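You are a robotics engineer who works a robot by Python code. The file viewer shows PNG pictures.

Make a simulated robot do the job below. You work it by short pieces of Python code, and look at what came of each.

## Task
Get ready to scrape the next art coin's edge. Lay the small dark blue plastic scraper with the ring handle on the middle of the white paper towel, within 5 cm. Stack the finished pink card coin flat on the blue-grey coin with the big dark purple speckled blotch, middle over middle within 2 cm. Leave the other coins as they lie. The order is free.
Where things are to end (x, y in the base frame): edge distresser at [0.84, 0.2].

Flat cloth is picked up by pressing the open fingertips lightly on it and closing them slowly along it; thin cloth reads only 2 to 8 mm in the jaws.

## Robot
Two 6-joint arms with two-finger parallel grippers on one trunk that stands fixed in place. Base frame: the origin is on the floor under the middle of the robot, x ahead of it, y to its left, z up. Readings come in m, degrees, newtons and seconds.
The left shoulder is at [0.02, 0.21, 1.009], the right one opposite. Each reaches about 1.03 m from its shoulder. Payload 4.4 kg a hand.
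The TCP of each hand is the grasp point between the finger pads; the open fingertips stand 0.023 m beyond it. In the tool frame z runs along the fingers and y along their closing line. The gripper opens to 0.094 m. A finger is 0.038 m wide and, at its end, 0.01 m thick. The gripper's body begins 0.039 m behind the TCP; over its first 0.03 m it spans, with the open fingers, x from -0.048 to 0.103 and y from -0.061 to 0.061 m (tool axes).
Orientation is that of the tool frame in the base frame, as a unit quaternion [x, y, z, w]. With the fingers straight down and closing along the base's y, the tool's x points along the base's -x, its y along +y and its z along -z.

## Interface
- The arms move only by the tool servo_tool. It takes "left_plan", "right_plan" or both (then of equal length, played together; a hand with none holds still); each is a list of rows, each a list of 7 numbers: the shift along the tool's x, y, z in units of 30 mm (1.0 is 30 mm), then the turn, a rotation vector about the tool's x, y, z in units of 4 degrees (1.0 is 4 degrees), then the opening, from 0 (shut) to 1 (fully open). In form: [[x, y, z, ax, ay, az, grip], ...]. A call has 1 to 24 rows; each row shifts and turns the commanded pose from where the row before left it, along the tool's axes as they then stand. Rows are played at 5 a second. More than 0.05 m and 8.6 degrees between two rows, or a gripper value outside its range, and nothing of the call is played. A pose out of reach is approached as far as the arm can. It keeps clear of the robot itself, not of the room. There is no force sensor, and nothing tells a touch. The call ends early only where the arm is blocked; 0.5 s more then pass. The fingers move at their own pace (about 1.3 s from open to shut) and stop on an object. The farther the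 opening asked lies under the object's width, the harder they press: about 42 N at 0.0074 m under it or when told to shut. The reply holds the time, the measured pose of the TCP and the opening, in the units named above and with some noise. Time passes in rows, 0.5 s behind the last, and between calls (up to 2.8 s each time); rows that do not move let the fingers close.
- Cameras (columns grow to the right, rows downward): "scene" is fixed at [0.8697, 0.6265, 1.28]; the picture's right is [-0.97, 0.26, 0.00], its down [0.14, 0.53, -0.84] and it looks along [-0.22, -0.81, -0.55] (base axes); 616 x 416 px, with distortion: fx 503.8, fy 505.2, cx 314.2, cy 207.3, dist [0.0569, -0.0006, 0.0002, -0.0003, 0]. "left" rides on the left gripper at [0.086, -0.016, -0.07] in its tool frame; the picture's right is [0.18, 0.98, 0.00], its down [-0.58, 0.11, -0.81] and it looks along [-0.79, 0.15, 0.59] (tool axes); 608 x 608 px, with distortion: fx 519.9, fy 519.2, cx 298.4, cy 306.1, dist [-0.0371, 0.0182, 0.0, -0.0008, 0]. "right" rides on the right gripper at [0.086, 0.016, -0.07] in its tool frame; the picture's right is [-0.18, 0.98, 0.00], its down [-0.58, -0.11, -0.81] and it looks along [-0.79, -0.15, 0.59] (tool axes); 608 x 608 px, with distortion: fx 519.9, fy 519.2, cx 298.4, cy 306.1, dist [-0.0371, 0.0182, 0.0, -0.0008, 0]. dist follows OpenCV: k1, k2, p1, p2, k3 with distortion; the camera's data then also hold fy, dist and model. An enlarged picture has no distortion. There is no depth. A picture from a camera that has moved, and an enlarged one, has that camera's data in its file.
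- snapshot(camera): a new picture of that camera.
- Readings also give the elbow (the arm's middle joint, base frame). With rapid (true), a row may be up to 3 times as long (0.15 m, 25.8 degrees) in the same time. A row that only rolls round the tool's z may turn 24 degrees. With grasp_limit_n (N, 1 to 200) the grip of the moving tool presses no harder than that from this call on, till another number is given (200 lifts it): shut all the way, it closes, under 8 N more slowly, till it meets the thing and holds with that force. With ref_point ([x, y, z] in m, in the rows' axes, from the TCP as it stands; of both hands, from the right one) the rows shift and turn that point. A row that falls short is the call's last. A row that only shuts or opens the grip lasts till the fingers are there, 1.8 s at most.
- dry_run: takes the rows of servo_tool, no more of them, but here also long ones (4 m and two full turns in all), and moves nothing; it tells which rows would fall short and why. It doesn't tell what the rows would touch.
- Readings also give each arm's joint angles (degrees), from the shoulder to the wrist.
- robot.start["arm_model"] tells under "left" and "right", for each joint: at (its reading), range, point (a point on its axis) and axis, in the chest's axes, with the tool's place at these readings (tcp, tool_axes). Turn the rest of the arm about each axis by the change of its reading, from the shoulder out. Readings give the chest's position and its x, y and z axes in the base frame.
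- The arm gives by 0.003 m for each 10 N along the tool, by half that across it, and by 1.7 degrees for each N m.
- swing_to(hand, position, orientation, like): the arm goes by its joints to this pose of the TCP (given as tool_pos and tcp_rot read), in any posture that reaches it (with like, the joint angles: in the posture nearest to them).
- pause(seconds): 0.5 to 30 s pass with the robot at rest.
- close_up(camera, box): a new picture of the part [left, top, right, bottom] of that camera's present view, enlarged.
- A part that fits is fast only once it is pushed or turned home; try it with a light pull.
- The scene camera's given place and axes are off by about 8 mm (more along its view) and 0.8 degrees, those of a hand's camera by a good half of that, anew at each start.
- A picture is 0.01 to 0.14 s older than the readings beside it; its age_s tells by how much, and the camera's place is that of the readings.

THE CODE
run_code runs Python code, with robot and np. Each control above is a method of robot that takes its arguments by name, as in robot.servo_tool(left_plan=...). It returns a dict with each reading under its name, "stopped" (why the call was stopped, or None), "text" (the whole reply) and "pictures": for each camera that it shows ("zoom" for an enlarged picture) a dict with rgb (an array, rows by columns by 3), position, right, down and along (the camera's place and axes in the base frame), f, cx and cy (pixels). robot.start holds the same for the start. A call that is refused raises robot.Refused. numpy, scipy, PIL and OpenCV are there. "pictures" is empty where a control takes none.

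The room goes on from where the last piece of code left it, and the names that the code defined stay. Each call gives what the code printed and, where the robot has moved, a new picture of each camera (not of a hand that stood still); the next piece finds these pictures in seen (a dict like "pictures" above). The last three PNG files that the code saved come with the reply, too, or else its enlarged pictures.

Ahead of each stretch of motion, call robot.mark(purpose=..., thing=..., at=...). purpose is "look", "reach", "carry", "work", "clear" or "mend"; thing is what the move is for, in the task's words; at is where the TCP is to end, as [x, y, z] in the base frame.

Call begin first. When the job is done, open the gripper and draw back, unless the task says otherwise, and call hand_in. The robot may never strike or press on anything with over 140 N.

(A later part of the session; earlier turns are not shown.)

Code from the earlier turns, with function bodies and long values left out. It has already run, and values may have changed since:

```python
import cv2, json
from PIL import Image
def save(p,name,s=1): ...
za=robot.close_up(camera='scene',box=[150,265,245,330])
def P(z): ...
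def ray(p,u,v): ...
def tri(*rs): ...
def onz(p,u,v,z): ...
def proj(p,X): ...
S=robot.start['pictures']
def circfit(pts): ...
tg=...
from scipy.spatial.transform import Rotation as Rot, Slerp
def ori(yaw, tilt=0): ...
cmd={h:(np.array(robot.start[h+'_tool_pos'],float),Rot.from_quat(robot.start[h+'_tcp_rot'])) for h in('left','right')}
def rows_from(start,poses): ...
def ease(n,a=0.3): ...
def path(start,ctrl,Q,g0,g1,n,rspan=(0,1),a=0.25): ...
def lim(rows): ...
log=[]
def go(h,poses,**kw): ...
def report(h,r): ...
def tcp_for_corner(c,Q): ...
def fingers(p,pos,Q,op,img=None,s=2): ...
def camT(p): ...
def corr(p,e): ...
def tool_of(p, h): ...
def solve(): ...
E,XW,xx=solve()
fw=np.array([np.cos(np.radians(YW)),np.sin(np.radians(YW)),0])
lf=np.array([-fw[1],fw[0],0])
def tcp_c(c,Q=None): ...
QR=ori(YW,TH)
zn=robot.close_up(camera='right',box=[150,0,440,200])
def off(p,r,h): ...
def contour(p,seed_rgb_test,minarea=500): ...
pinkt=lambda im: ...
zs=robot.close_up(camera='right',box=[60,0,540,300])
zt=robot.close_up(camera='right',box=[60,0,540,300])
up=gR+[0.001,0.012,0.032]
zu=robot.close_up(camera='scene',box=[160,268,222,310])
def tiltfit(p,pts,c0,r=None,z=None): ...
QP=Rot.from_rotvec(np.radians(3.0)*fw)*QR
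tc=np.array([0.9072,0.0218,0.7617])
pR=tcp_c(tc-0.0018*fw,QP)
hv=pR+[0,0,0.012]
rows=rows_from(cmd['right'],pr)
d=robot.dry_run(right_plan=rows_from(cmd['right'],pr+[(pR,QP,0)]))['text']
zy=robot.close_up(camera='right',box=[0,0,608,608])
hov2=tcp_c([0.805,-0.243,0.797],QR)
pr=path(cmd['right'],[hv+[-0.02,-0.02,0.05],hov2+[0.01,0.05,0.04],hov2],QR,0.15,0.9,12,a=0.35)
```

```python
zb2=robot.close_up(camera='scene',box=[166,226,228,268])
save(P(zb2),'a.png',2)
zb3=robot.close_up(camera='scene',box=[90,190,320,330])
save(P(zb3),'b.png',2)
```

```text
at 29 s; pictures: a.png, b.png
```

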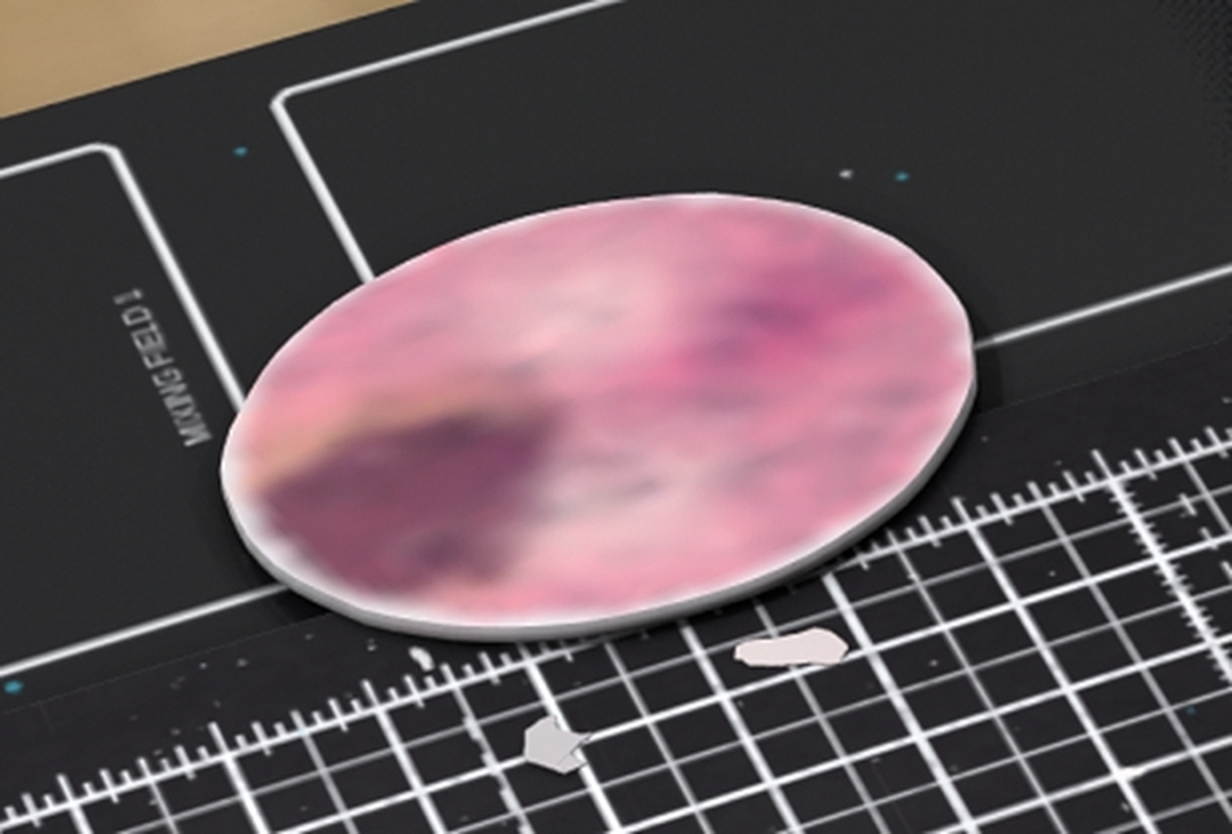

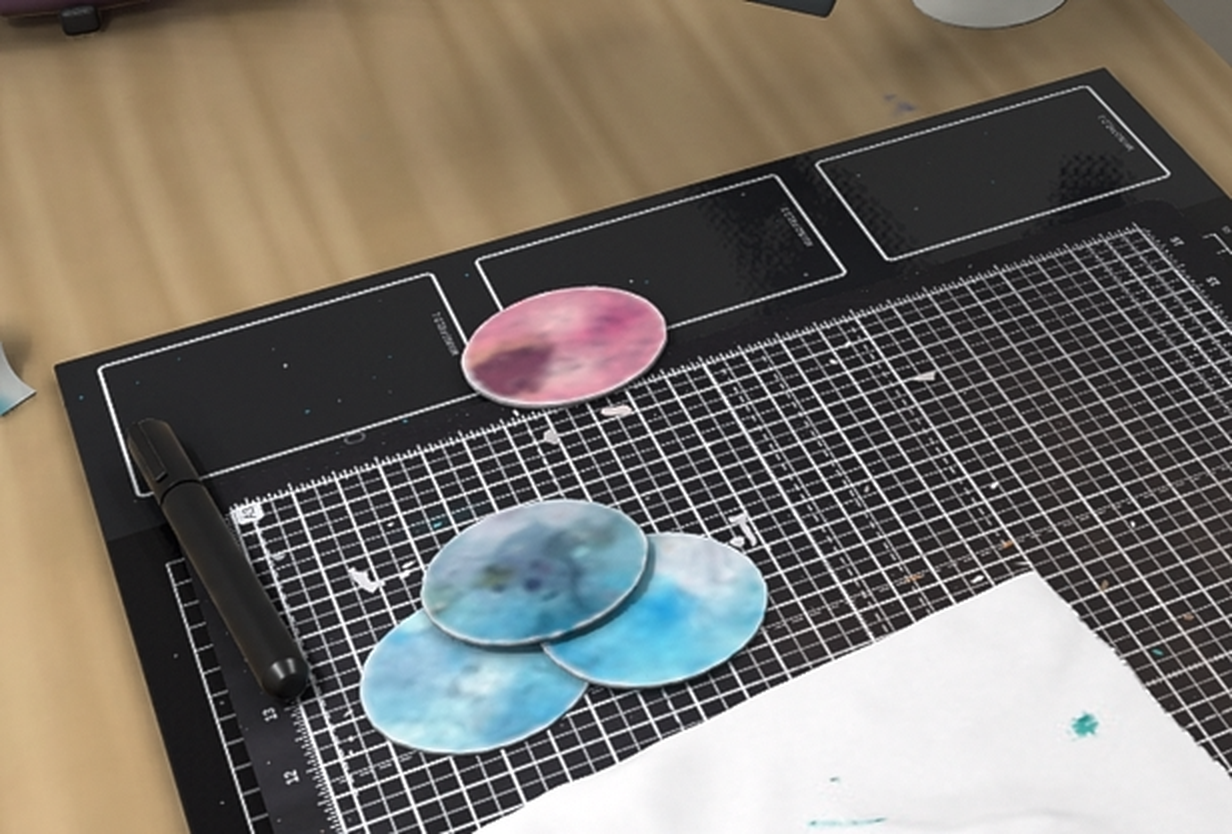

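```python
pk2=np.array([(222,465),(240,408),(295,335),(375,275),(470,233),(590,202),(700,192),(810,203),(900,240),(955,292),(974,350),(962,410),(915,470),(835,530),(730,580),(610,613),(490,625),(380,613),(290,575),(240,525)])/2-0.25
cS=corr(zb2,E['scene'])
for z in (0.756,0.758,0.76): print(tiltfit(cS,pk2,[0.89,-0.08,z],z=z))
print('mat edge',[onz(cS,u/2,v/2,0.757) for u,v in((0,712),(330,615),(985,408),(1230,335))])
cw=corr(zb3,E['scene'])
print('glass edge',[onz(cw,u/2,v/2,0.7535) for u,v in((55,363),(1104,68))])
def crop(p,box,s):
    a=P(p)['rgb'][box[1]:box[3],box[0]:box[2]];a=(255*(a/255.)**0.65).astype(np.uint8);return cv2.resize(a,None,fx=s,fy=s,interpolation=cv2.INTER_CUBIC)
R8=log[-3]['pictures'].get('right') if log[-3]['pictures'] else None
print([ (r['time_s'],list(r['pictures'])) for r in log])
save(np.vstack([np.hstack([crop(p,(20,180,140,270),5),crop(p,(460,100,580,190),5)]) for p in (zs,zt)]),'a.png')
```

```text
(array([ 0.8924, -0.088 ,  0.756 ,  0.041 , -0.0508,  0.0318]), np.float64(0.00015534553266656638))
(array([ 0.8923, -0.0852,  0.758 ,  0.041 , -0.0508,  0.0316]), np.float64(0.00015475446499462131))
(array([ 0.8922, -0.0825,  0.76  ,  0.041 , -0.0508,  0.0315]), np.float64(0.00015416339732264144))
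mat edge [array([ 0.9428, -0.057 ,  0.757 ]), array([ 0.916 , -0.0628,  0.757 ]), array([ 0.8605, -0.077 ,  0.757 ]), array([ 0.8391, -0.0818,  0.757 ])]
glass edge [array([ 1.0478, -0.1228,  0.7535]), array([ 0.6895, -0.2075,  0.7535])]
[(3.5, []), (6.8, []), (9.7, []), (12.7, []), (15.6, []), (17.3, []), (18.9, []), (20.3, []), (23.6, []), (28.6, [])]
at 29 s; pictures: a.png
```

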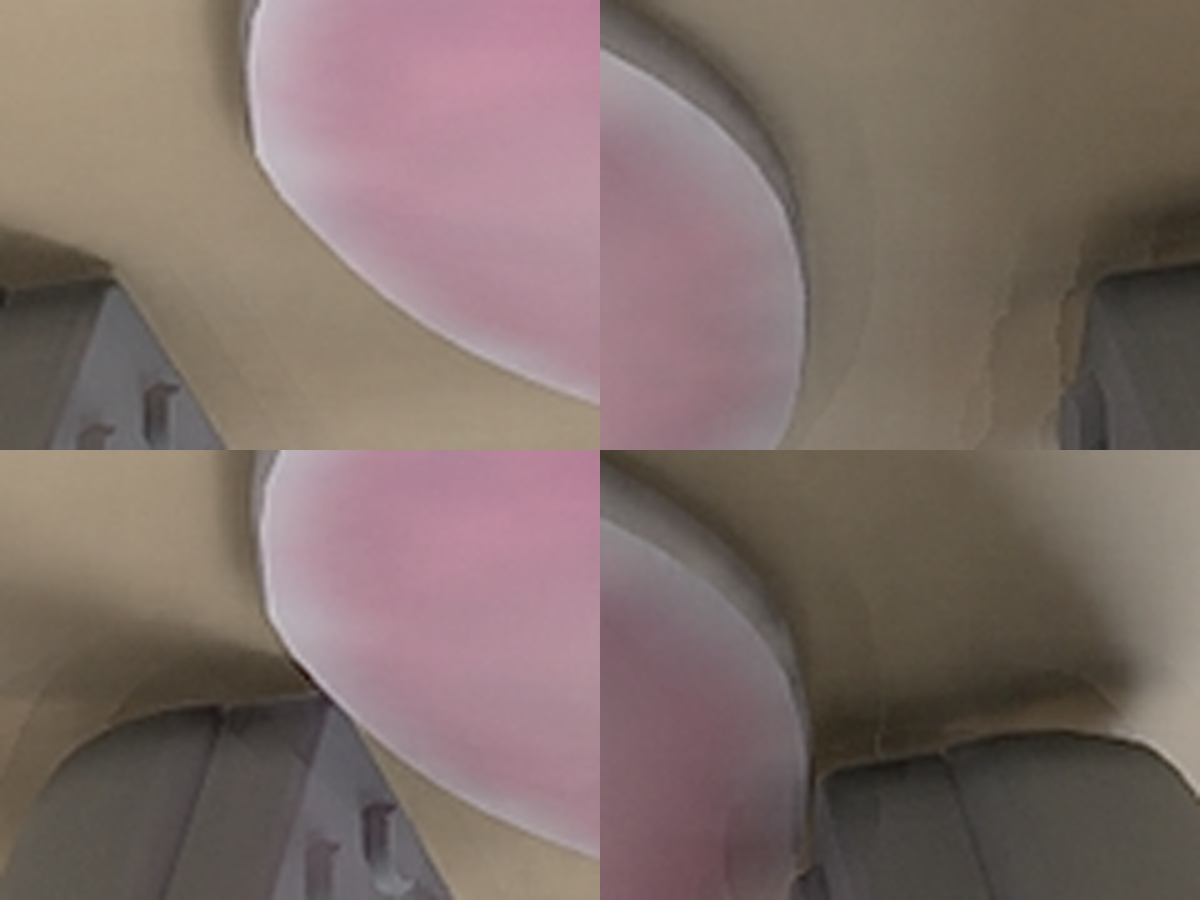

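```python
import os,glob
print(sorted(os.listdir('.')))
```

```text
['.link', '.mark', '.new', '.shown', 'a.png', 'b.png', 'c.png', 'now.json', 'pics', 'printed.txt']
at 29 s; pictures: none, as the robot has not moved
```

```python
print(sorted(os.listdir('pics'))[-50:])
```

```text
['049_right.json', '049_right.png', '049_scene.json', '049_scene.png', '050_right.json', '050_right.png', '051_zoom.json', '051_zoom.png', '053_zoom.json', '053_zoom.png', '054_left.json', '054_left.png', '054_right.json', '054_right.png', '054_scene.json', '054_scene.png', '056_left.json', '056_left.png', '056_right.json', '056_right.png', '056_scene.json', '056_scene.png', '057_zoom.json', '057_zoom.png', '060_zoom.json', '060_zoom.png', '061_left.json', '061_left.png', '061_right.json', '061_right.png', '061_scene.json', '061_scene.png', '062_zoom.json', '062_zoom.png', '063_zoom.json', '063_zoom.png', '064_zoom.json', '064_zoom.png', '066_zoom.json', '066_zoom.png', '067_left.json', '067_left.png', '067_right.json', '067_right.png', '067_scene.json', '067_scene.png', '068_zoom.json', '068_zoom.png', '069_zoom.json', '069_zoom.png']
at 29 s; pictures: none, as the robot has not moved
```

```python
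ims=[np.array(Image.open(f'pics/{n}_right.png').convert('RGB')) for n in('050','054','056')]
print([json.load(open(f'pics/{n}_right.json')).get('position') for n in('050','054','056')])
def cr(a,b,s): 
    a=a[b[1]:b[3],b[0]:b[2]];return cv2.resize((255*(a/255.)**0.7).astype(np.uint8),None,fx=s,fy=s,interpolation=cv2.INTER_CUBIC)
save(np.vstack([np.hstack([cr(a,(80,130,160,200),5),cr(a,(250,30,330,100),5),cr(a,(430,85,510,155),5)]) for a in ims]),'a.png')
# coin rim in the tool frame (camera calibrated), radius fixed
def totool(p):
    T=tool_of(p,'right');return T
for name,zz,pts in (('open',zs,[(69,200),(85,160),(130,125),(200,96),(300,81),(390,92),(460,120),(495,150),(501,172),(480,205),(420,243),(340,270),(260,277),(180,270),(110,248),(76,220)]),):
    T=totool(P(zz));c=corr(zz,E['right'])
    x,s=tiltfit(c,pts,[0.868,-.249,.751],r=0.0315);print(name,x,s)
    corner=T[0]+T[1].apply([.019,0,.023]);print('rel. to sharp corner: fw',(x[:3]-corner)@fw,'lf',(x[:3]-corner)@lf,'z',x[2]-corner[2])
    for zz_ in (0.7495,0.750,0.7505):
        cc,r,sd=circfit([onz(c,*uv,zz_) for uv in pts]);d=np.r_[cc,zz_]-corner;print(zz_,r,sd,d@fw,d@lf,d[2])
```

```text
[[0.7633, -0.2601, 0.8004], [0.7614, -0.2595, 0.7999], [0.7629, -0.2481, 0.8302]]
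open [ 0.8694 -0.2491  0.7505  0.0079 -0.0081  0.0315] 0.0003836913020679087
rel. to sharp corner: fw 0.0027557057146042666 lf -0.0006149502254417221 z 0.002153680062540797
0.7495 0.03197227037807664 0.0004856323224654408 0.004739052266042491 -0.0007540140302743797 0.001187818082759473
0.75 0.031609783401199416 0.0004801264453302207 0.003651957618063821 -0.0005953515516190398 0.001687818082759418
0.7505 0.03124729642434163 0.0004746205681949769 0.00256486297008218 -0.00043668907296663906 0.002187818082759363
at 29 s; pictures: a.png
```

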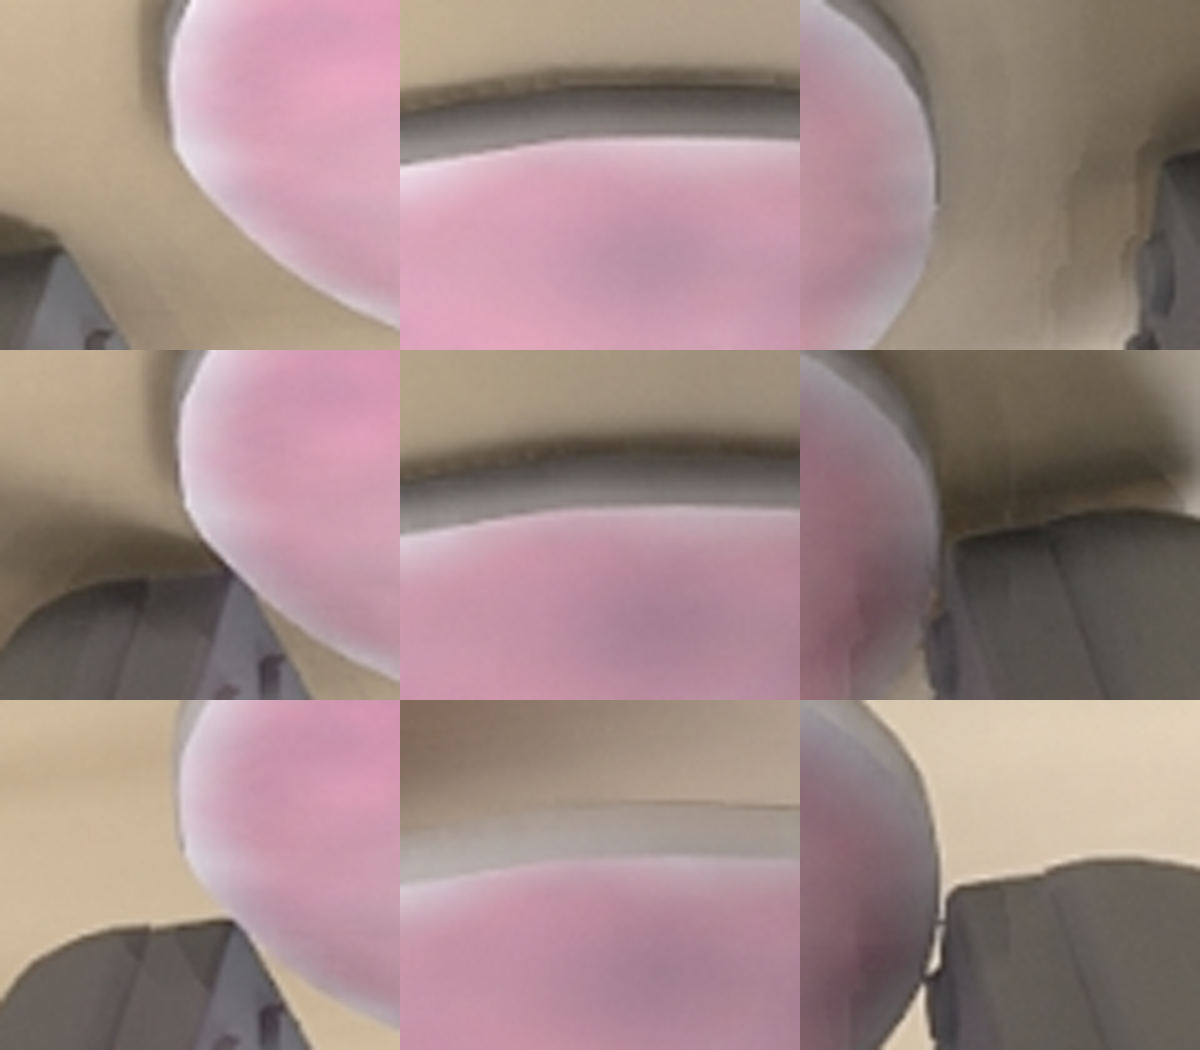

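```python
Y2=-31;fw2=np.array([np.cos(np.radians(Y2)),np.sin(np.radians(Y2)),0]);lf2=np.array([-fw2[1],fw2[0],0])
Q2=Rot.from_rotvec(np.radians(1.9)*fw2)*ori(Y2,27)
c2=np.array([0.8923,-0.0855,0.7555])
hov3=tcp_c(c2-0.022*fw2+[0,0,0.018],Q2)
pr=path(cmd['right'],[hov3-0.04*fw2+[0,-0.03,0.035],hov3],Q2,0.9,0.82,10,rspan=(0,0.95),a=0.3)
rows=rows_from(cmd['right'],pr);print(lim(rows))
d=robot.dry_run(right_plan=rows_from(cmd['right'],pr+[(tcp_c(c2,Q2),Q2,.8)]))['text'];print(d)
assert 'every row' in d
robot.mark(purpose='mend',thing='pink card coin',at=tcp_c(c2,Q2).round(4).tolist())
r11=go('right',pr)
zc2=robot.close_up(camera='right',box=[100,0,500,200])
zc3=robot.close_up(camera='scene',box=[160,200,260,268])
```

```text
(np.float64(0.0267), np.float64(6.92))
every row is in reach
t 31.2 stop None pos [ 0.8796 -0.0755  0.8056] err [0.0011 0.0028 0.003 ] rot err [-0.06  0.02 -0.32] open 0.0785 [-13.1, 75.3, 0.0, 58.0, -57.9, 43.4, 83.2]
at 31 s; pictures: scene, right, 072_zoom.png, 073_zoom.png
```

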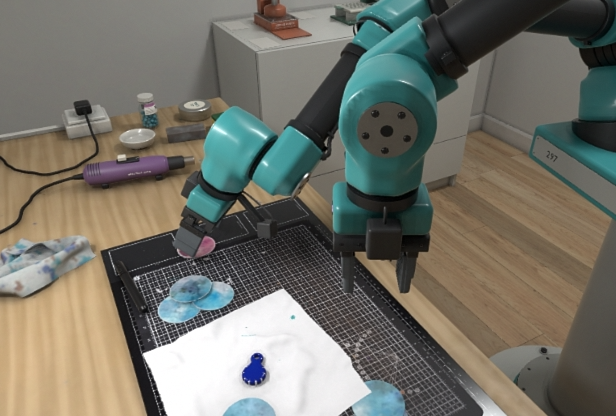

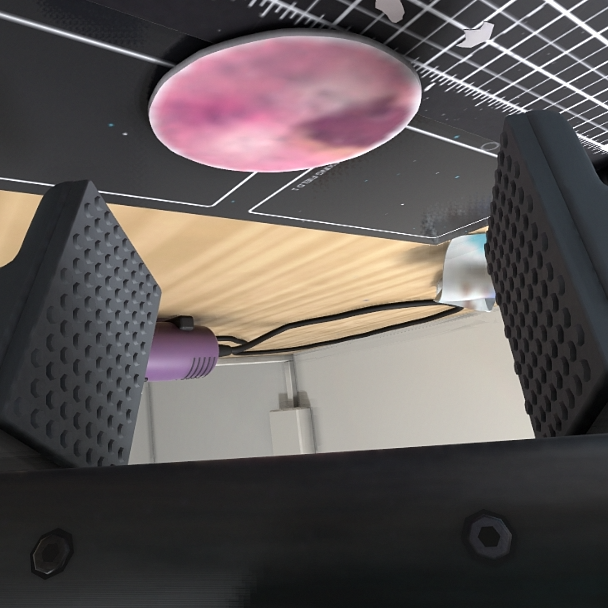

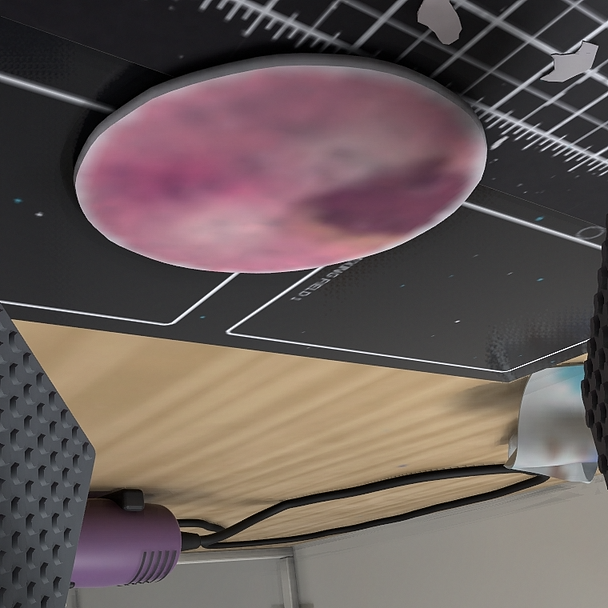

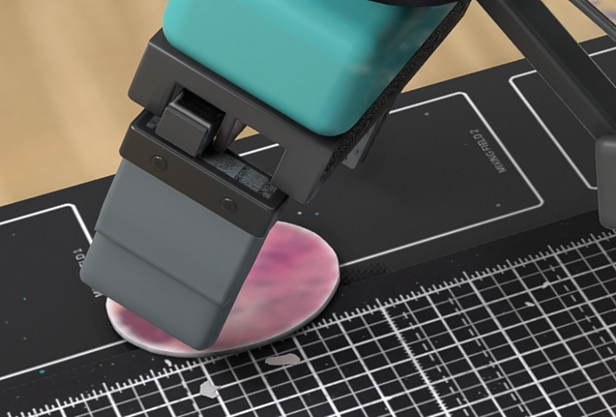

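```python
from scipy.ndimage import map_coordinates, gaussian_filter
def circle3(x,n=120):
    c=x[:3];nn=np.array([x[3],x[4],1]);nn/=np.linalg.norm(nn);a=np.cross([0,1,0],nn);a/=np.linalg.norm(a);b=np.cross(nn,a)
    t=np.linspace(0,2*np.pi,n,endpoint=False);return c+x[5]*(np.cos(t)[:,None]*a+np.sin(t)[:,None]*b)
def refine(p,x,r=0.0315,w=6,name=None):
    g=gaussian_filter(P(p)['rgb'].astype(float)@[0.2,0.2,0.6],0.8)
    for it in range(3):
        uv=proj(p,circle3(x));t=np.roll(uv,-1,0)-np.roll(uv,1,0);n=np.c_[t[:,1],-t[:,0]];n/=np.linalg.norm(n,axis=1)[:,None]
        if ((uv-uv.mean(0))*n).sum()<0:n=-n
        s=np.arange(-w,w+.01,.25);pts=[]
        for q,m in zip(uv,n):
            L=q+s[:,None]*m
            if L.min()<1 or L[:,0].max()>g.shape[1]-2 or L[:,1].max()>g.shape[0]-2: continue
            v=map_coordinates(g,[L[:,1],L[:,0]],order=1);d=np.gradient(v);k=np.argmin(d)
            if d[k]<-0.8: pts.append(L[k])
        pts=np.array(pts);x,sd=tiltfit(p,pts,x[:3],r=r)
    if name:
        im=P(p)['rgb'].copy()
        for u,v in pts: cv2.circle(im,(int(round(u)),int(round(v))),1,(0,255,0),-1)
        save(im,name)
    return x,sd,pts
def rel(p,x,f,l):
    T=tool_of(P(p),'right');k=T[0]+T[1].apply([.019,0,.023]);d=x[:3]-k
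    print('corner',k,'coin',x[:3],'fw %.4f lf %.4f z %.4f'%(d@f,d@l,d[2]),'slope fw %.3f lf %.3f'%(-(x[3:5]@f[:2]),-(x[3:5]@l[:2])),'tool roll %.3f'%T[1].apply([0,1,0])[2]);return d
c=corr(zc2,E['right'])
x,sd=tiltfit(c,[(76,182),(95,140),(150,100),(230,72),(310,65),(390,74),(450,100),(480,130),(486,155),(465,195),(410,236),(340,261),(260,272),(180,266),(115,240),(85,210)],[0.892,-.085,.758],r=0.0315)
xB,sd,_=refine(c,x,name='a.png');print(xB,sd);dB=rel(zc2,xB,fw2,lf2)
for zz,x0 in ((zs,[0.8694,-0.2491,0.7505,0.008,-0.008,0.0315]),(zt,[0.8685,-0.2485,0.750,0.008,-0.008,0.0315]),(zn,[0.866,-0.2497,0.7503,0,0,0.0315])):
    x,sd,_=refine(corr(zz,E['right']),np.array(x0),name='b.png' if zz is zs else None);print(sd);rel(zz,x,fw,lf)
print('cmd corner',hov3+Q2.apply([.019,0,.023]))
for nm,a,b in(('glass teal',(18,200),(902,177)),('glass white',(39,214),(845,174)),('glass teal2',(203,317),(240,152)),('mat fleck',(440,20),(790,650)),('mat fleck2',(572,65),(553,748)),('mat fleck3',(499,143),(422,658))):
    print(nm,tri(ray(c,*a),ray(cS,b[0]/2,b[1]/2)))
```

```text
[ 0.8935 -0.0844  0.7576  0.0277 -0.0505  0.0315] 0.00031153092995509277
corner [ 0.8754 -0.0708  0.7748] coin [ 0.8935 -0.0844  0.7576] fw 0.0225 lf -0.0023 z -0.0172 slope fw -0.050 lf 0.029 tool roll 0.034
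0.00011957666885610197
corner [ 0.8665 -0.2492  0.7483] coin [ 0.8684 -0.2488  0.7509] fw 0.0019 lf -0.0001 z 0.0026 slope fw -0.007 lf 0.007 tool roll 0.004
0.00018760837019976575
corner [ 0.8648 -0.2486  0.7482] coin [ 0.867  -0.2479  0.751 ] fw 0.0022 lf 0.0001 z 0.0028 slope fw -0.006 lf 0.009 tool roll 0.003
0.00012343773466135267
corner [ 0.8373 -0.2572  0.7799] coin [ 0.8671 -0.2497  0.7498] fw 0.0307 lf -0.0005 z -0.0301 slope fw -0.004 lf 0.008 tool roll -0.002
cmd corner [ 0.8734 -0.0742  0.7735]
glass teal (array([ 0.8643, -0.1129,  0.7562]), [0.0004, 0.0004])
glass white (array([ 0.8691, -0.115 ,  0.7559]), [0.0004, 0.0004])
glass teal2 (array([ 0.9208, -0.1333,  0.7552]), [0.0005, 0.0005])
mat fleck (array([ 0.8795, -0.0473,  0.7579]), [0.0002, 0.0002])
mat fleck2 (array([ 0.8992, -0.0396,  0.7579]), [0.0002, 0.0002])
mat fleck3 (array([ 0.9089, -0.0546,  0.7574]), [0.0, 0.0])
at 31 s; pictures: a.png, b.png
```

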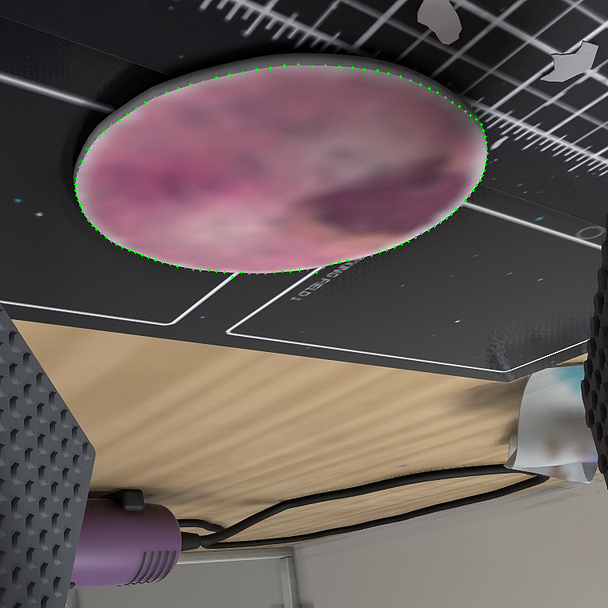

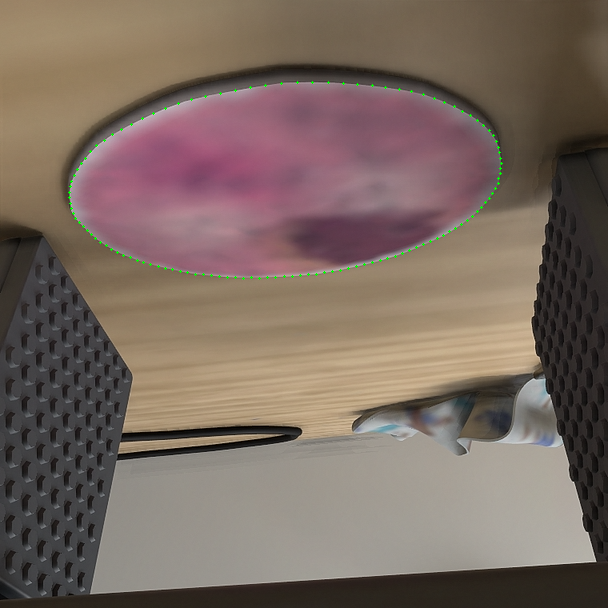

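```python
k2=np.array([0.8935,-0.0846,0.7527])+0.0005*fw2
g2=tcp_c(k2,Q2)
robot.mark(purpose='mend',thing='pink card coin',at=g2.round(4).tolist())
pr=path(cmd['right'],[g2+[0,0,0.018],g2+[0,0,0.006]],Q2,0.82,0.78,4,a=0.4)
pr+=[(g2+[0,0,0.0025],Q2,0.78),(g2,Q2,0.78)]
r12=go('right',pr)
zd2=robot.close_up(camera='right',box=[60,0,540,300])
T=tool_of(P(zd2),'right');print(T[0]-g2)
x0=xB.copy();x0[:3]=T[0]+T[1].apply([.019,0,.023])+[0,0,0.003]
x,sd,_=refine(corr(zd2,E['right']),x0,w=12);x,sd,_=refine(corr(zd2,E['right']),x,w=5,name='a.png');print(sd);rel(zd2,x,fw2,lf2)
```

```text
t 32.8 stop None pos [ 0.9001 -0.0878  0.7848] err [0.0011 0.0012 0.003 ] rot err [-0.1   0.3  -0.33] open 0.0748 [-11.8, 80.0, 0.0, 49.0, -54.4, 45.1, 77.1]
[0.0014 0.0018 0.0025]
0.0004037493111501254
corner [ 0.8953 -0.083   0.7552] coin [ 0.8935 -0.0829  0.7583] fw -0.0015 lf -0.0009 z 0.0031 slope fw -0.030 lf 0.027 tool roll 0.032
at 33 s; pictures: scene, right, a.png
```

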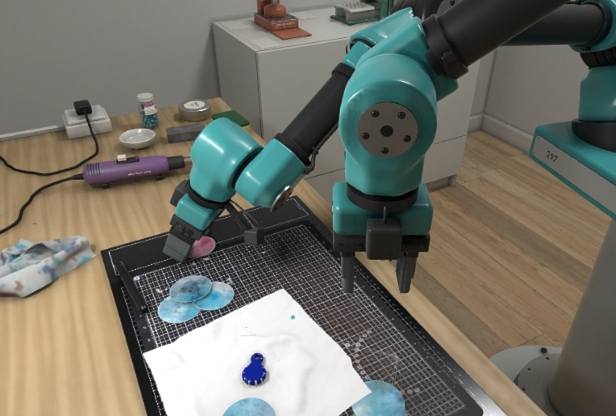

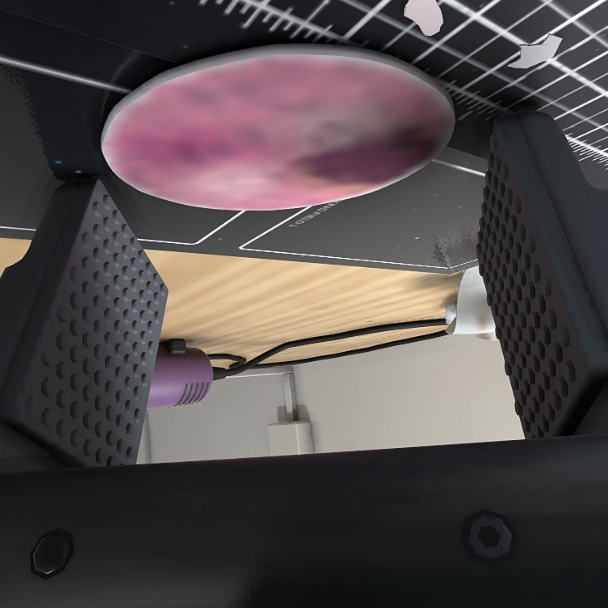

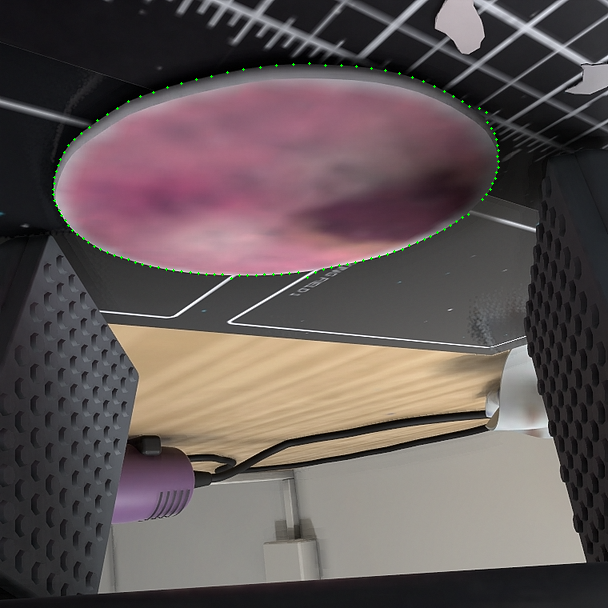

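```python
c=corr(zd2,E['right'])
_,_,pts=refine(c,x,w=4)
far=[p for p in pts if p[1]>205-(p[0]-56)*0.085]
near=[(57,188),(70,157),(95,135),(120,120),(155,105),(190,95),(225,87),(260,82),(310,78),(370,84),(400,91),(430,101),(455,112),(475,126),(494,150)]
x2,sd=tiltfit(c,far[::3]+near,x[:3],r=0.0315);print(sd);rel(zd2,x2,fw2,lf2)
x3,sd,_=refine(c,x2,w=2.5,name='b.png');print(sd);rel(zd2,x3,fw2,lf2)
im=cv2.resize((255*(P(zd2)['rgb'][:320]/255.)**0.6).astype(np.uint8),None,fx=2,fy=2,interpolation=cv2.INTER_CUBIC)
T=tool_of(P(zd2),'right');yv=T[1].apply([0,1,0])
for s in(-1,1):
    for dz,col in((0,(255,0,0)),(-0.0017,(0,0,255))):
        u=proj(c,x3[:3]+s*0.0315*yv+[0,0,dz])[0]*2+.5;cv2.circle(im,(int(u[0]),int(u[1])),3,col,-1)
    cs=np.array([[0.009,s*0.0315,.023],[.019,s*0.0315,.023],[.019,s*0.0315,0.013]]);uv=proj(c,T[0]+T[1].apply(cs))*2+.5
    cv2.polylines(im,[uv.astype(np.int32)],False,(255,255,0),1)
    cs[:,1]=s*0.0374;uv=proj(c,T[0]+T[1].apply(cs))*2+.5
    cv2.polylines(im,[uv.astype(np.int32)],False,(0,255,0),1)
save(im,'a.png')
```

```text
0.00016175327327738444
corner [ 0.8953 -0.083   0.7552] coin [ 0.8946 -0.0841  0.7582] fw -0.0000 lf -0.0013 z 0.0030 slope fw -0.049 lf 0.034 tool roll 0.032
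0.00022602112253119333
corner [ 0.8953 -0.083   0.7552] coin [ 0.8944 -0.0837  0.7583] fw -0.0004 lf -0.0011 z 0.0032 slope fw -0.049 lf 0.031 tool roll 0.032
at 33 s; pictures: b.png, a.png
```

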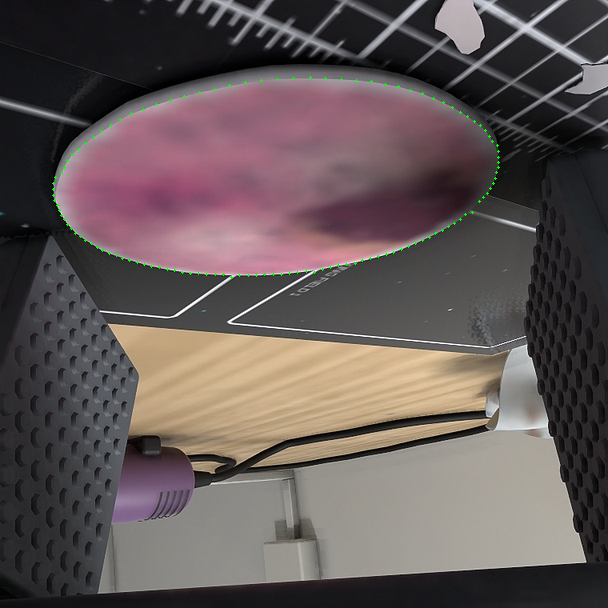

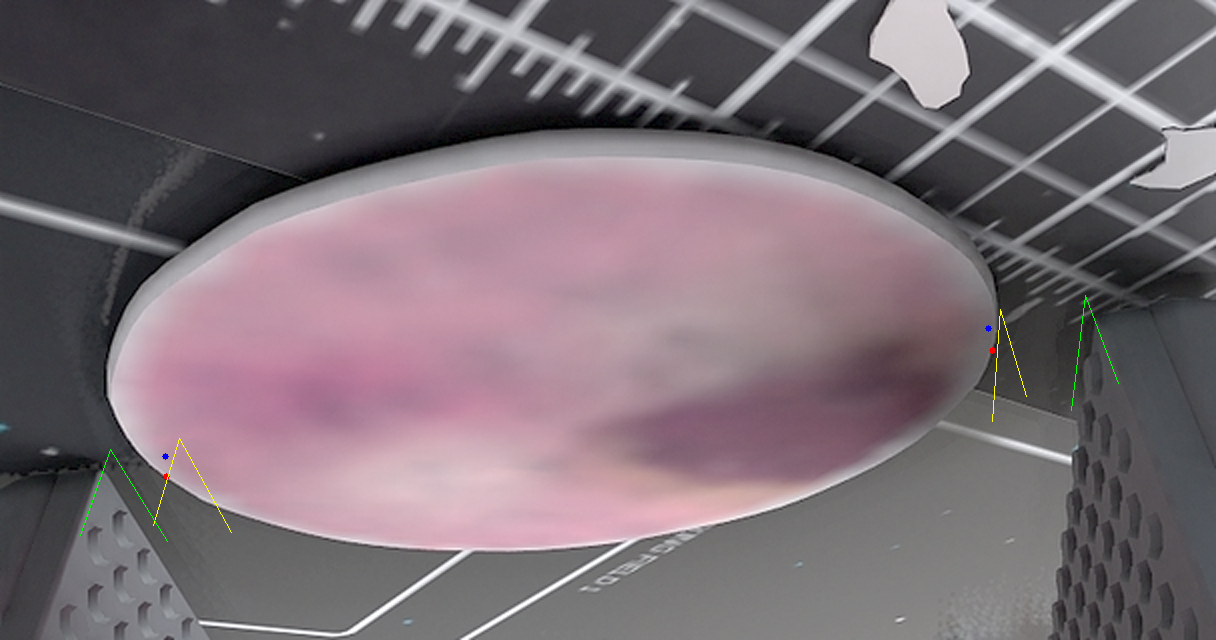

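```python
g2b=g2+[0,0,-0.0015]-0.0006*lf2
r13=go('right',[(g2b,Q2,0.78),(g2b,Q2,0.0)],grasp_limit_n=6)
ze2=robot.close_up(camera='right',box=[60,0,540,300])
x4,sd,_=refine(corr(ze2,E['right']),x3+np.r_[tool_of(P(ze2),'right')[0]-tool_of(P(zd2),'right')[0]+0.001*lf2,0,0,0],w=4,name='b.png');print(sd);rel(ze2,x4,fw2,lf2)
save(cv2.resize((255*(P(ze2)['rgb'][:320]/255.)**0.6).astype(np.uint8),None,fx=2,fy=2,interpolation=cv2.INTER_CUBIC),'a.png')
```

```text
t 34.6 stop None pos [ 0.8998 -0.0875  0.7846] err [0.0011 0.002  0.0043] rot err [-0.27 -0.01  0.01] open 0.0627 [-11.8, 79.9, 0.0, 49.5, -54.9, 44.7, 77.3]
0.00026817307767609605
corner [ 0.8946 -0.0842  0.755 ] coin [ 0.8947 -0.0841  0.7584] fw 0.0001 lf 0.0001 z 0.0034 slope fw -0.023 lf 0.020 tool roll 0.032
at 35 s; pictures: scene, right, b.png, a.png
```

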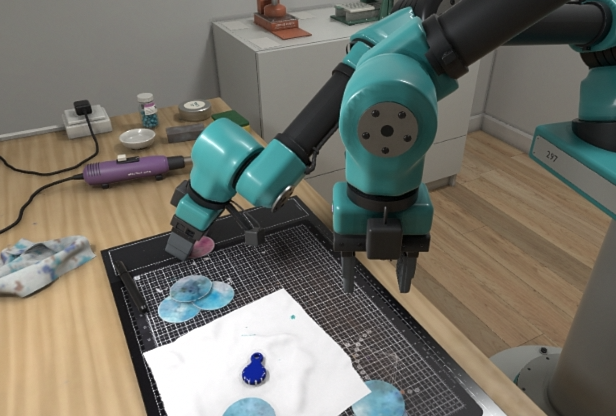

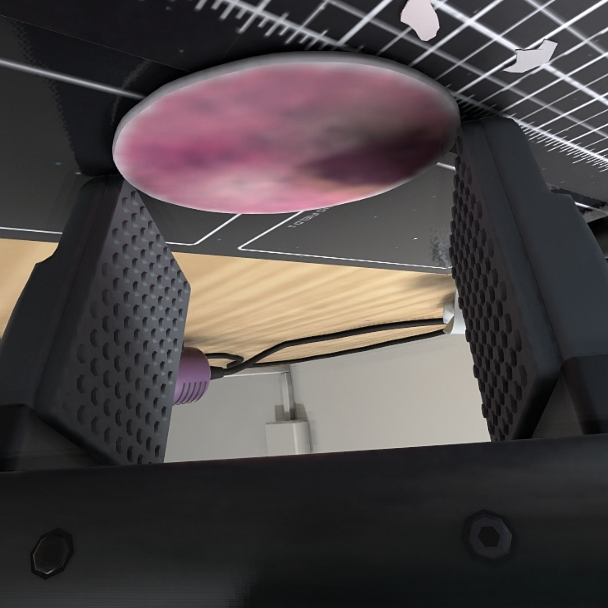

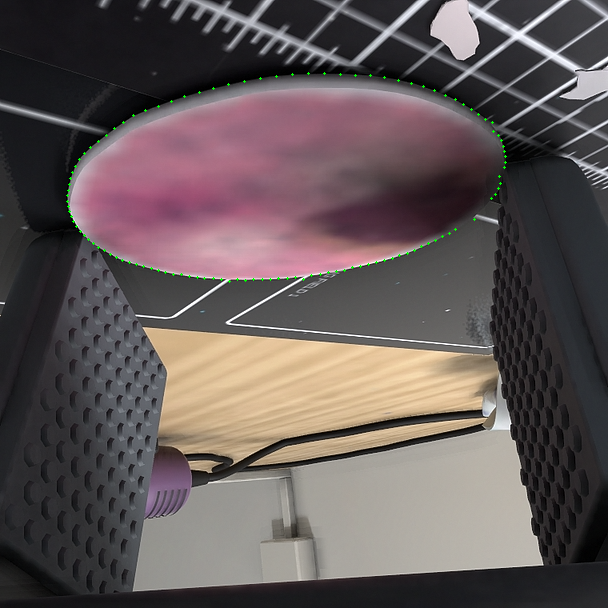

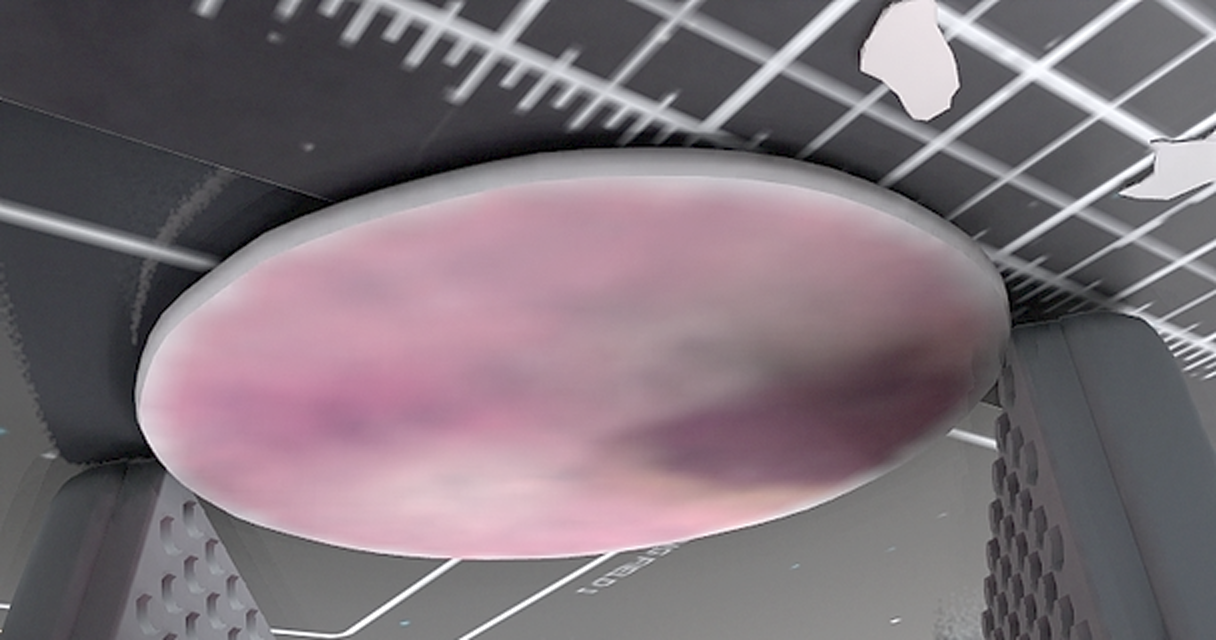

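```python
c=corr(ze2,E['right'])
_,_,pts=refine(c,x4,w=4)
far=[p for p in pts if p[1]>212-(p[0]-70)*0.09]
near=np.array([(142,385),(170,325),(220,282),(280,247),(350,222),(430,200),(520,182),(620,176),(720,180),(800,194),(880,220),(945,255),(990,295)])/2-0.25
x5,sd=tiltfit(c,far[::3]+list(near),x4[:3],r=0.0315);print(sd);d5=rel(ze2,x5,fw2,lf2)
cy=corr(zy,E['right'])
xt,sd=tiltfit(cy,[(114,65),(125,32),(150,8),(425,10),(444,40),(446,62),(432,95),(400,122),(372,137),(290,157),(215,155),(170,140),(135,115),(118,90)],[0.907,0.022,0.761],r=0.0315)
print(xt,sd);rel(zy,xt,fw,lf);print('cmd corner then',hv+QP.apply([.019,0,.023]))
print('dark dot',tri(ray(cy,316,94),ray(corr(zu,E['scene']),299.5,229.5)))
```

```text
0.00022641473556609382
corner [ 0.8946 -0.0842  0.755 ] coin [ 0.8956 -0.0853  0.7584] fw 0.0015 lf -0.0004 z 0.0033 slope fw -0.040 lf 0.031 tool roll 0.032
[ 0.9099  0.0209  0.7592  0.027  -0.0623  0.0315] 0.00023885448328292674
corner [0.9082 0.0197 0.7711] coin [0.9099 0.0209 0.7592] fw 0.0019 lf 0.0007 z -0.0119 slope fw -0.010 lf 0.067 tool roll 0.055
cmd corner then [0.9055 0.0213 0.7737]
dark dot (array([0.9085, 0.0276, 0.7608]), [0.0004, 0.0004])
at 35 s; pictures: none, as the robot has not moved
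```

```python
Tm=tool_of(P(ze2),'right')
n_t=Tm[1].inv().apply([x5[3],x5[4],1]);n_t/=np.linalg.norm(n_t)
nT=np.array([0.027,-0.060,1]);nT/=np.linalg.norm(nT)
Qa=Rot.from_euler('z',38,degrees=True)*Q2;na=Qa.apply(n_t);ax=np.cross(na,nT)
QF=Rot.from_rotvec(ax/np.linalg.norm(ax)*np.arcsin(np.linalg.norm(ax)))*Qa
print('tilt',np.degrees(np.arccos(-QF.apply([0,0,1])[2])),'roll',QF.apply([0,1,0])[2])
kF=np.array([0.9056,0.0224,0.7617]);pF=tcp_c(kF,QF)
lift=g2b+[0,0,0.010]
pr=[(g2b+[0,0,0.004],Q2,0.0),(lift,Q2,0.0)]
pr+=path((lift,Q2),[lift+[0,0.005,0.025],pF+[0,-0.005,0.032],pF+[0,0,0.003]],QF,0,0,9,rspan=(0.05,0.92),a=0.3)
pr+=[(pF,QF,0.0)]
rows=rows_from(cmd['right'],pr);print(lim(rows));print(np.array([p+Q.apply([.019,0,.023]) for p,Q,g in pr]))
d=robot.dry_run(right_plan=rows)['text'];print(d)
assert 'every row' in d and lim(rows)[1]<8.5
robot.mark(purpose='carry',thing='pink card coin',at=pF.round(4).tolist())
r14=go('right',pr)
zf2=robot.close_up(camera='right',box=[60,0,540,300])
zf3=robot.close_up(camera='scene',box=[145,255,245,325])
```

```text
tilt 28.469790612901626 roll 0.0636448825354965
(np.float64(0.0199), np.float64(6.92))
[[ 0.8936 -0.0854  0.7552]
 [ 0.8936 -0.0854  0.7612]
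 [ 0.8936 -0.0847  0.7632]
 [ 0.8943 -0.077   0.7715]
 [ 0.8961 -0.06    0.7787]
 [ 0.8982 -0.0411  0.7824]
 [ 0.9005 -0.0219  0.7834]
 [ 0.9028 -0.0028  0.7816]
 [ 0.9048  0.0146  0.7753]
 [ 0.9056  0.0219  0.7667]
 [ 0.9056  0.0224  0.7647]
 [ 0.9056  0.0224  0.7617]]
every row is in reach
t 37.8 stop None pos [0.9126 0.0214 0.7919] err [0.001  0.0001 0.001 ] rot err [ 0.21 -0.02 -0.18] open 0.0627 [-16.5, 86.4, 0.0, 33.6, -29.8, 39.7, 25.5]
at 38 s; pictures: scene, right, 083_zoom.png, 084_zoom.png
```

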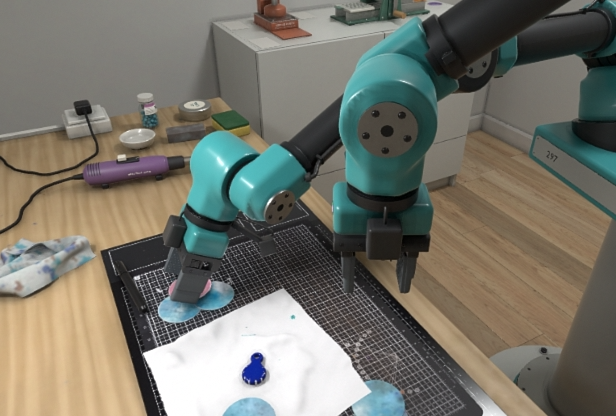

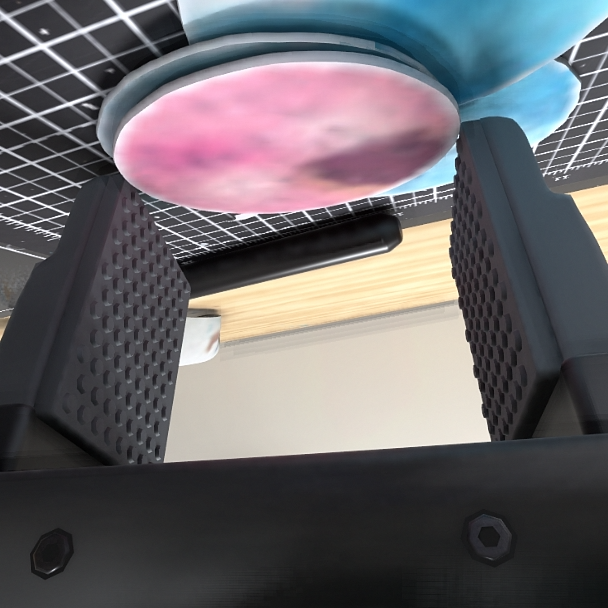

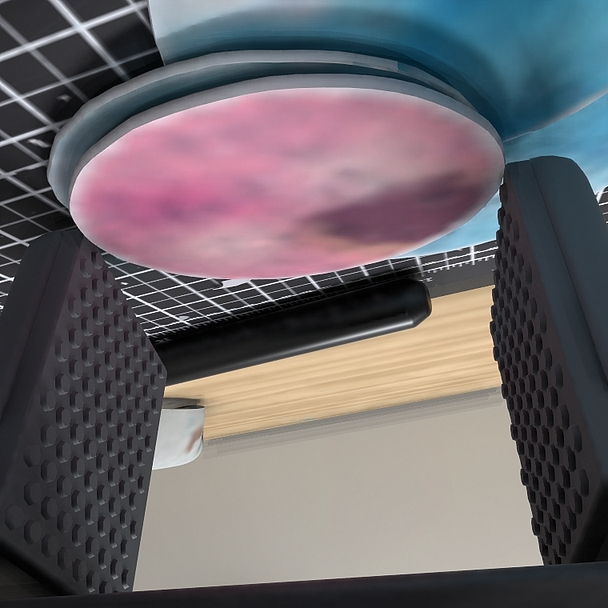

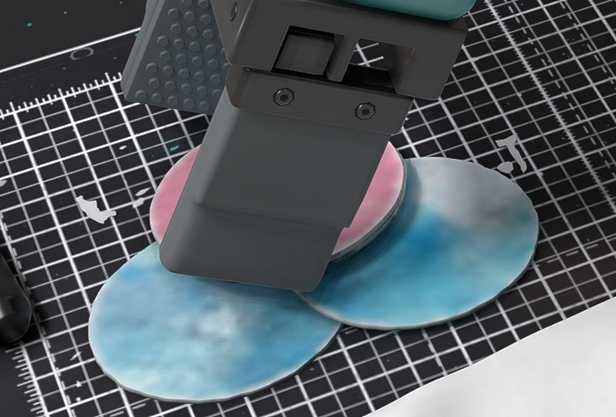

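```python
cRr=np.array([0.76,-0.11,0.93])
robot.mark(purpose='clear',thing='pink card coin',at=cRr.tolist())
pr=[(pF,QF,0.82)]
pr+=path((pF,QF),[pF+[-0.005,0,0.08],[0.85,-0.03,0.91],cRr],QF,0.82,0.82,11,a=0.35)
rows=rows_from(cmd['right'],pr);print(lim(rows))
d=robot.dry_run(right_plan=rows)['text'];print(d);assert 'every row' in d
r15=go('right',pr)
zg2=robot.close_up(camera='scene',box=[150,265,245,330])
zg3=robot.close_up(camera='scene',box=[130,260,420,416])
```

```text
(np.float64(0.0371), np.float64(0.0))
every row is in reach
t 41.0 stop None pos [ 0.7622 -0.1093  0.9309] err [0.0022 0.0007 0.0009] rot err [ 0.13 -0.02 -0.32] open 0.0766 [-11.8, 47.0, 0.0, 97.8, -60.9, 19.0, 56.7]
at 41 s; pictures: scene, right, 088_zoom.png, 089_zoom.png
```

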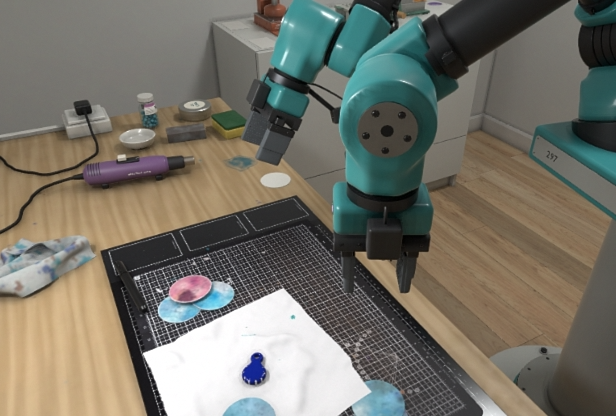

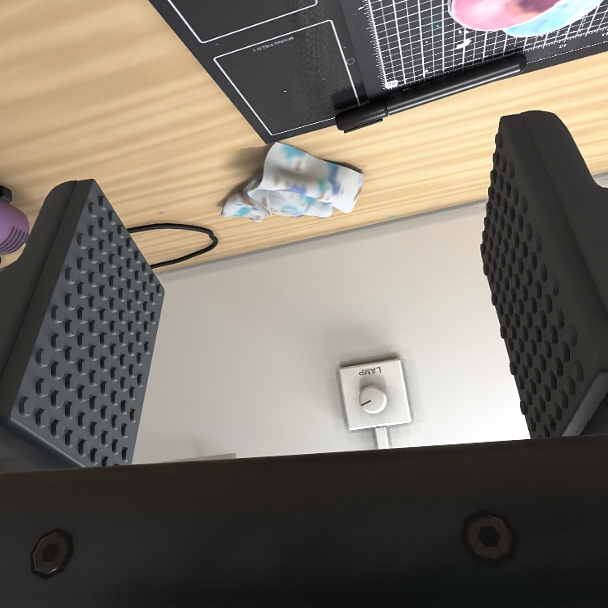

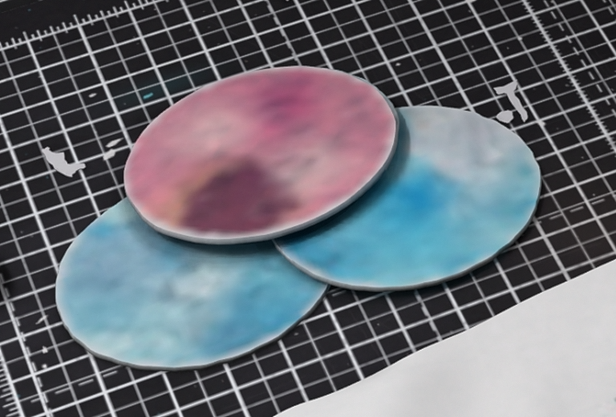

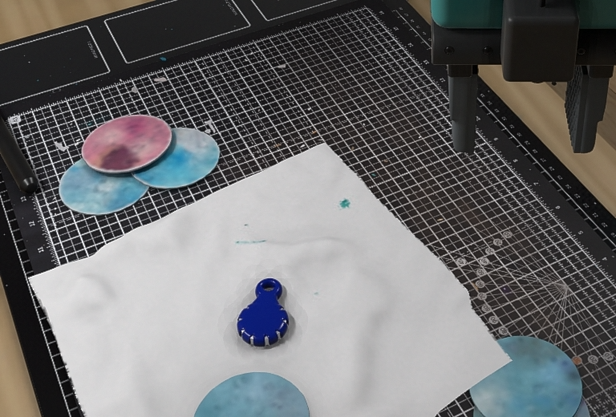

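```python
cg=corr(zg2,E['scene'])
pp=[(124,180),(137,137),(187,95),(250,72),(305,67),(358,80),(390,104),(397,130),(383,166),(338,206),(278,230),(220,237),(163,226),(134,204)]
xp,sd=tiltfit(cg,pp,[0.907,0.024,0.7625],z=0.7625);x0_,_=tiltfit(corr(za,E['scene']),tg,[0.907,0.022,0.7608],z=0.7608)
print('pink',xp,'blotched',x0_,'offset',np.linalg.norm(xp[:2]-x0_[:2]))
c3=corr(zg3,E['scene']);s=(onz(c3,269,279,0.766)+onz(c3,260,338,0.766))/2;print('scraper middle',s,np.linalg.norm(s[:2]-[0.84,0.2]))
a=S['scene']['rgb'].astype(int);b=seen['scene']['rgb'].astype(int)
save(np.hstack([S['scene']['rgb'],np.clip(np.abs(a-b)*3,0,255).astype(np.uint8)]),'a.png')
```

```text
pink [ 0.9076  0.0234  0.7625  0.0262 -0.0739  0.0316] blotched [ 0.9072  0.0217  0.7608  0.0156 -0.0708  0.0314] offset 0.0017255181655432097
scraper middle [0.8372 0.1957 0.766 ] 0.005108303351573525
at 41 s; pictures: a.png
```

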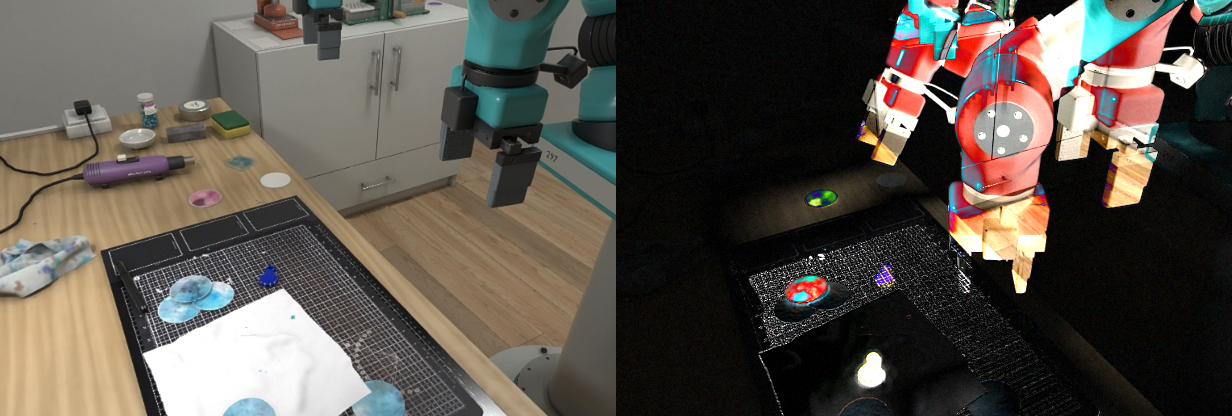

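Request:
hand_in()

```text
Handed in.
```

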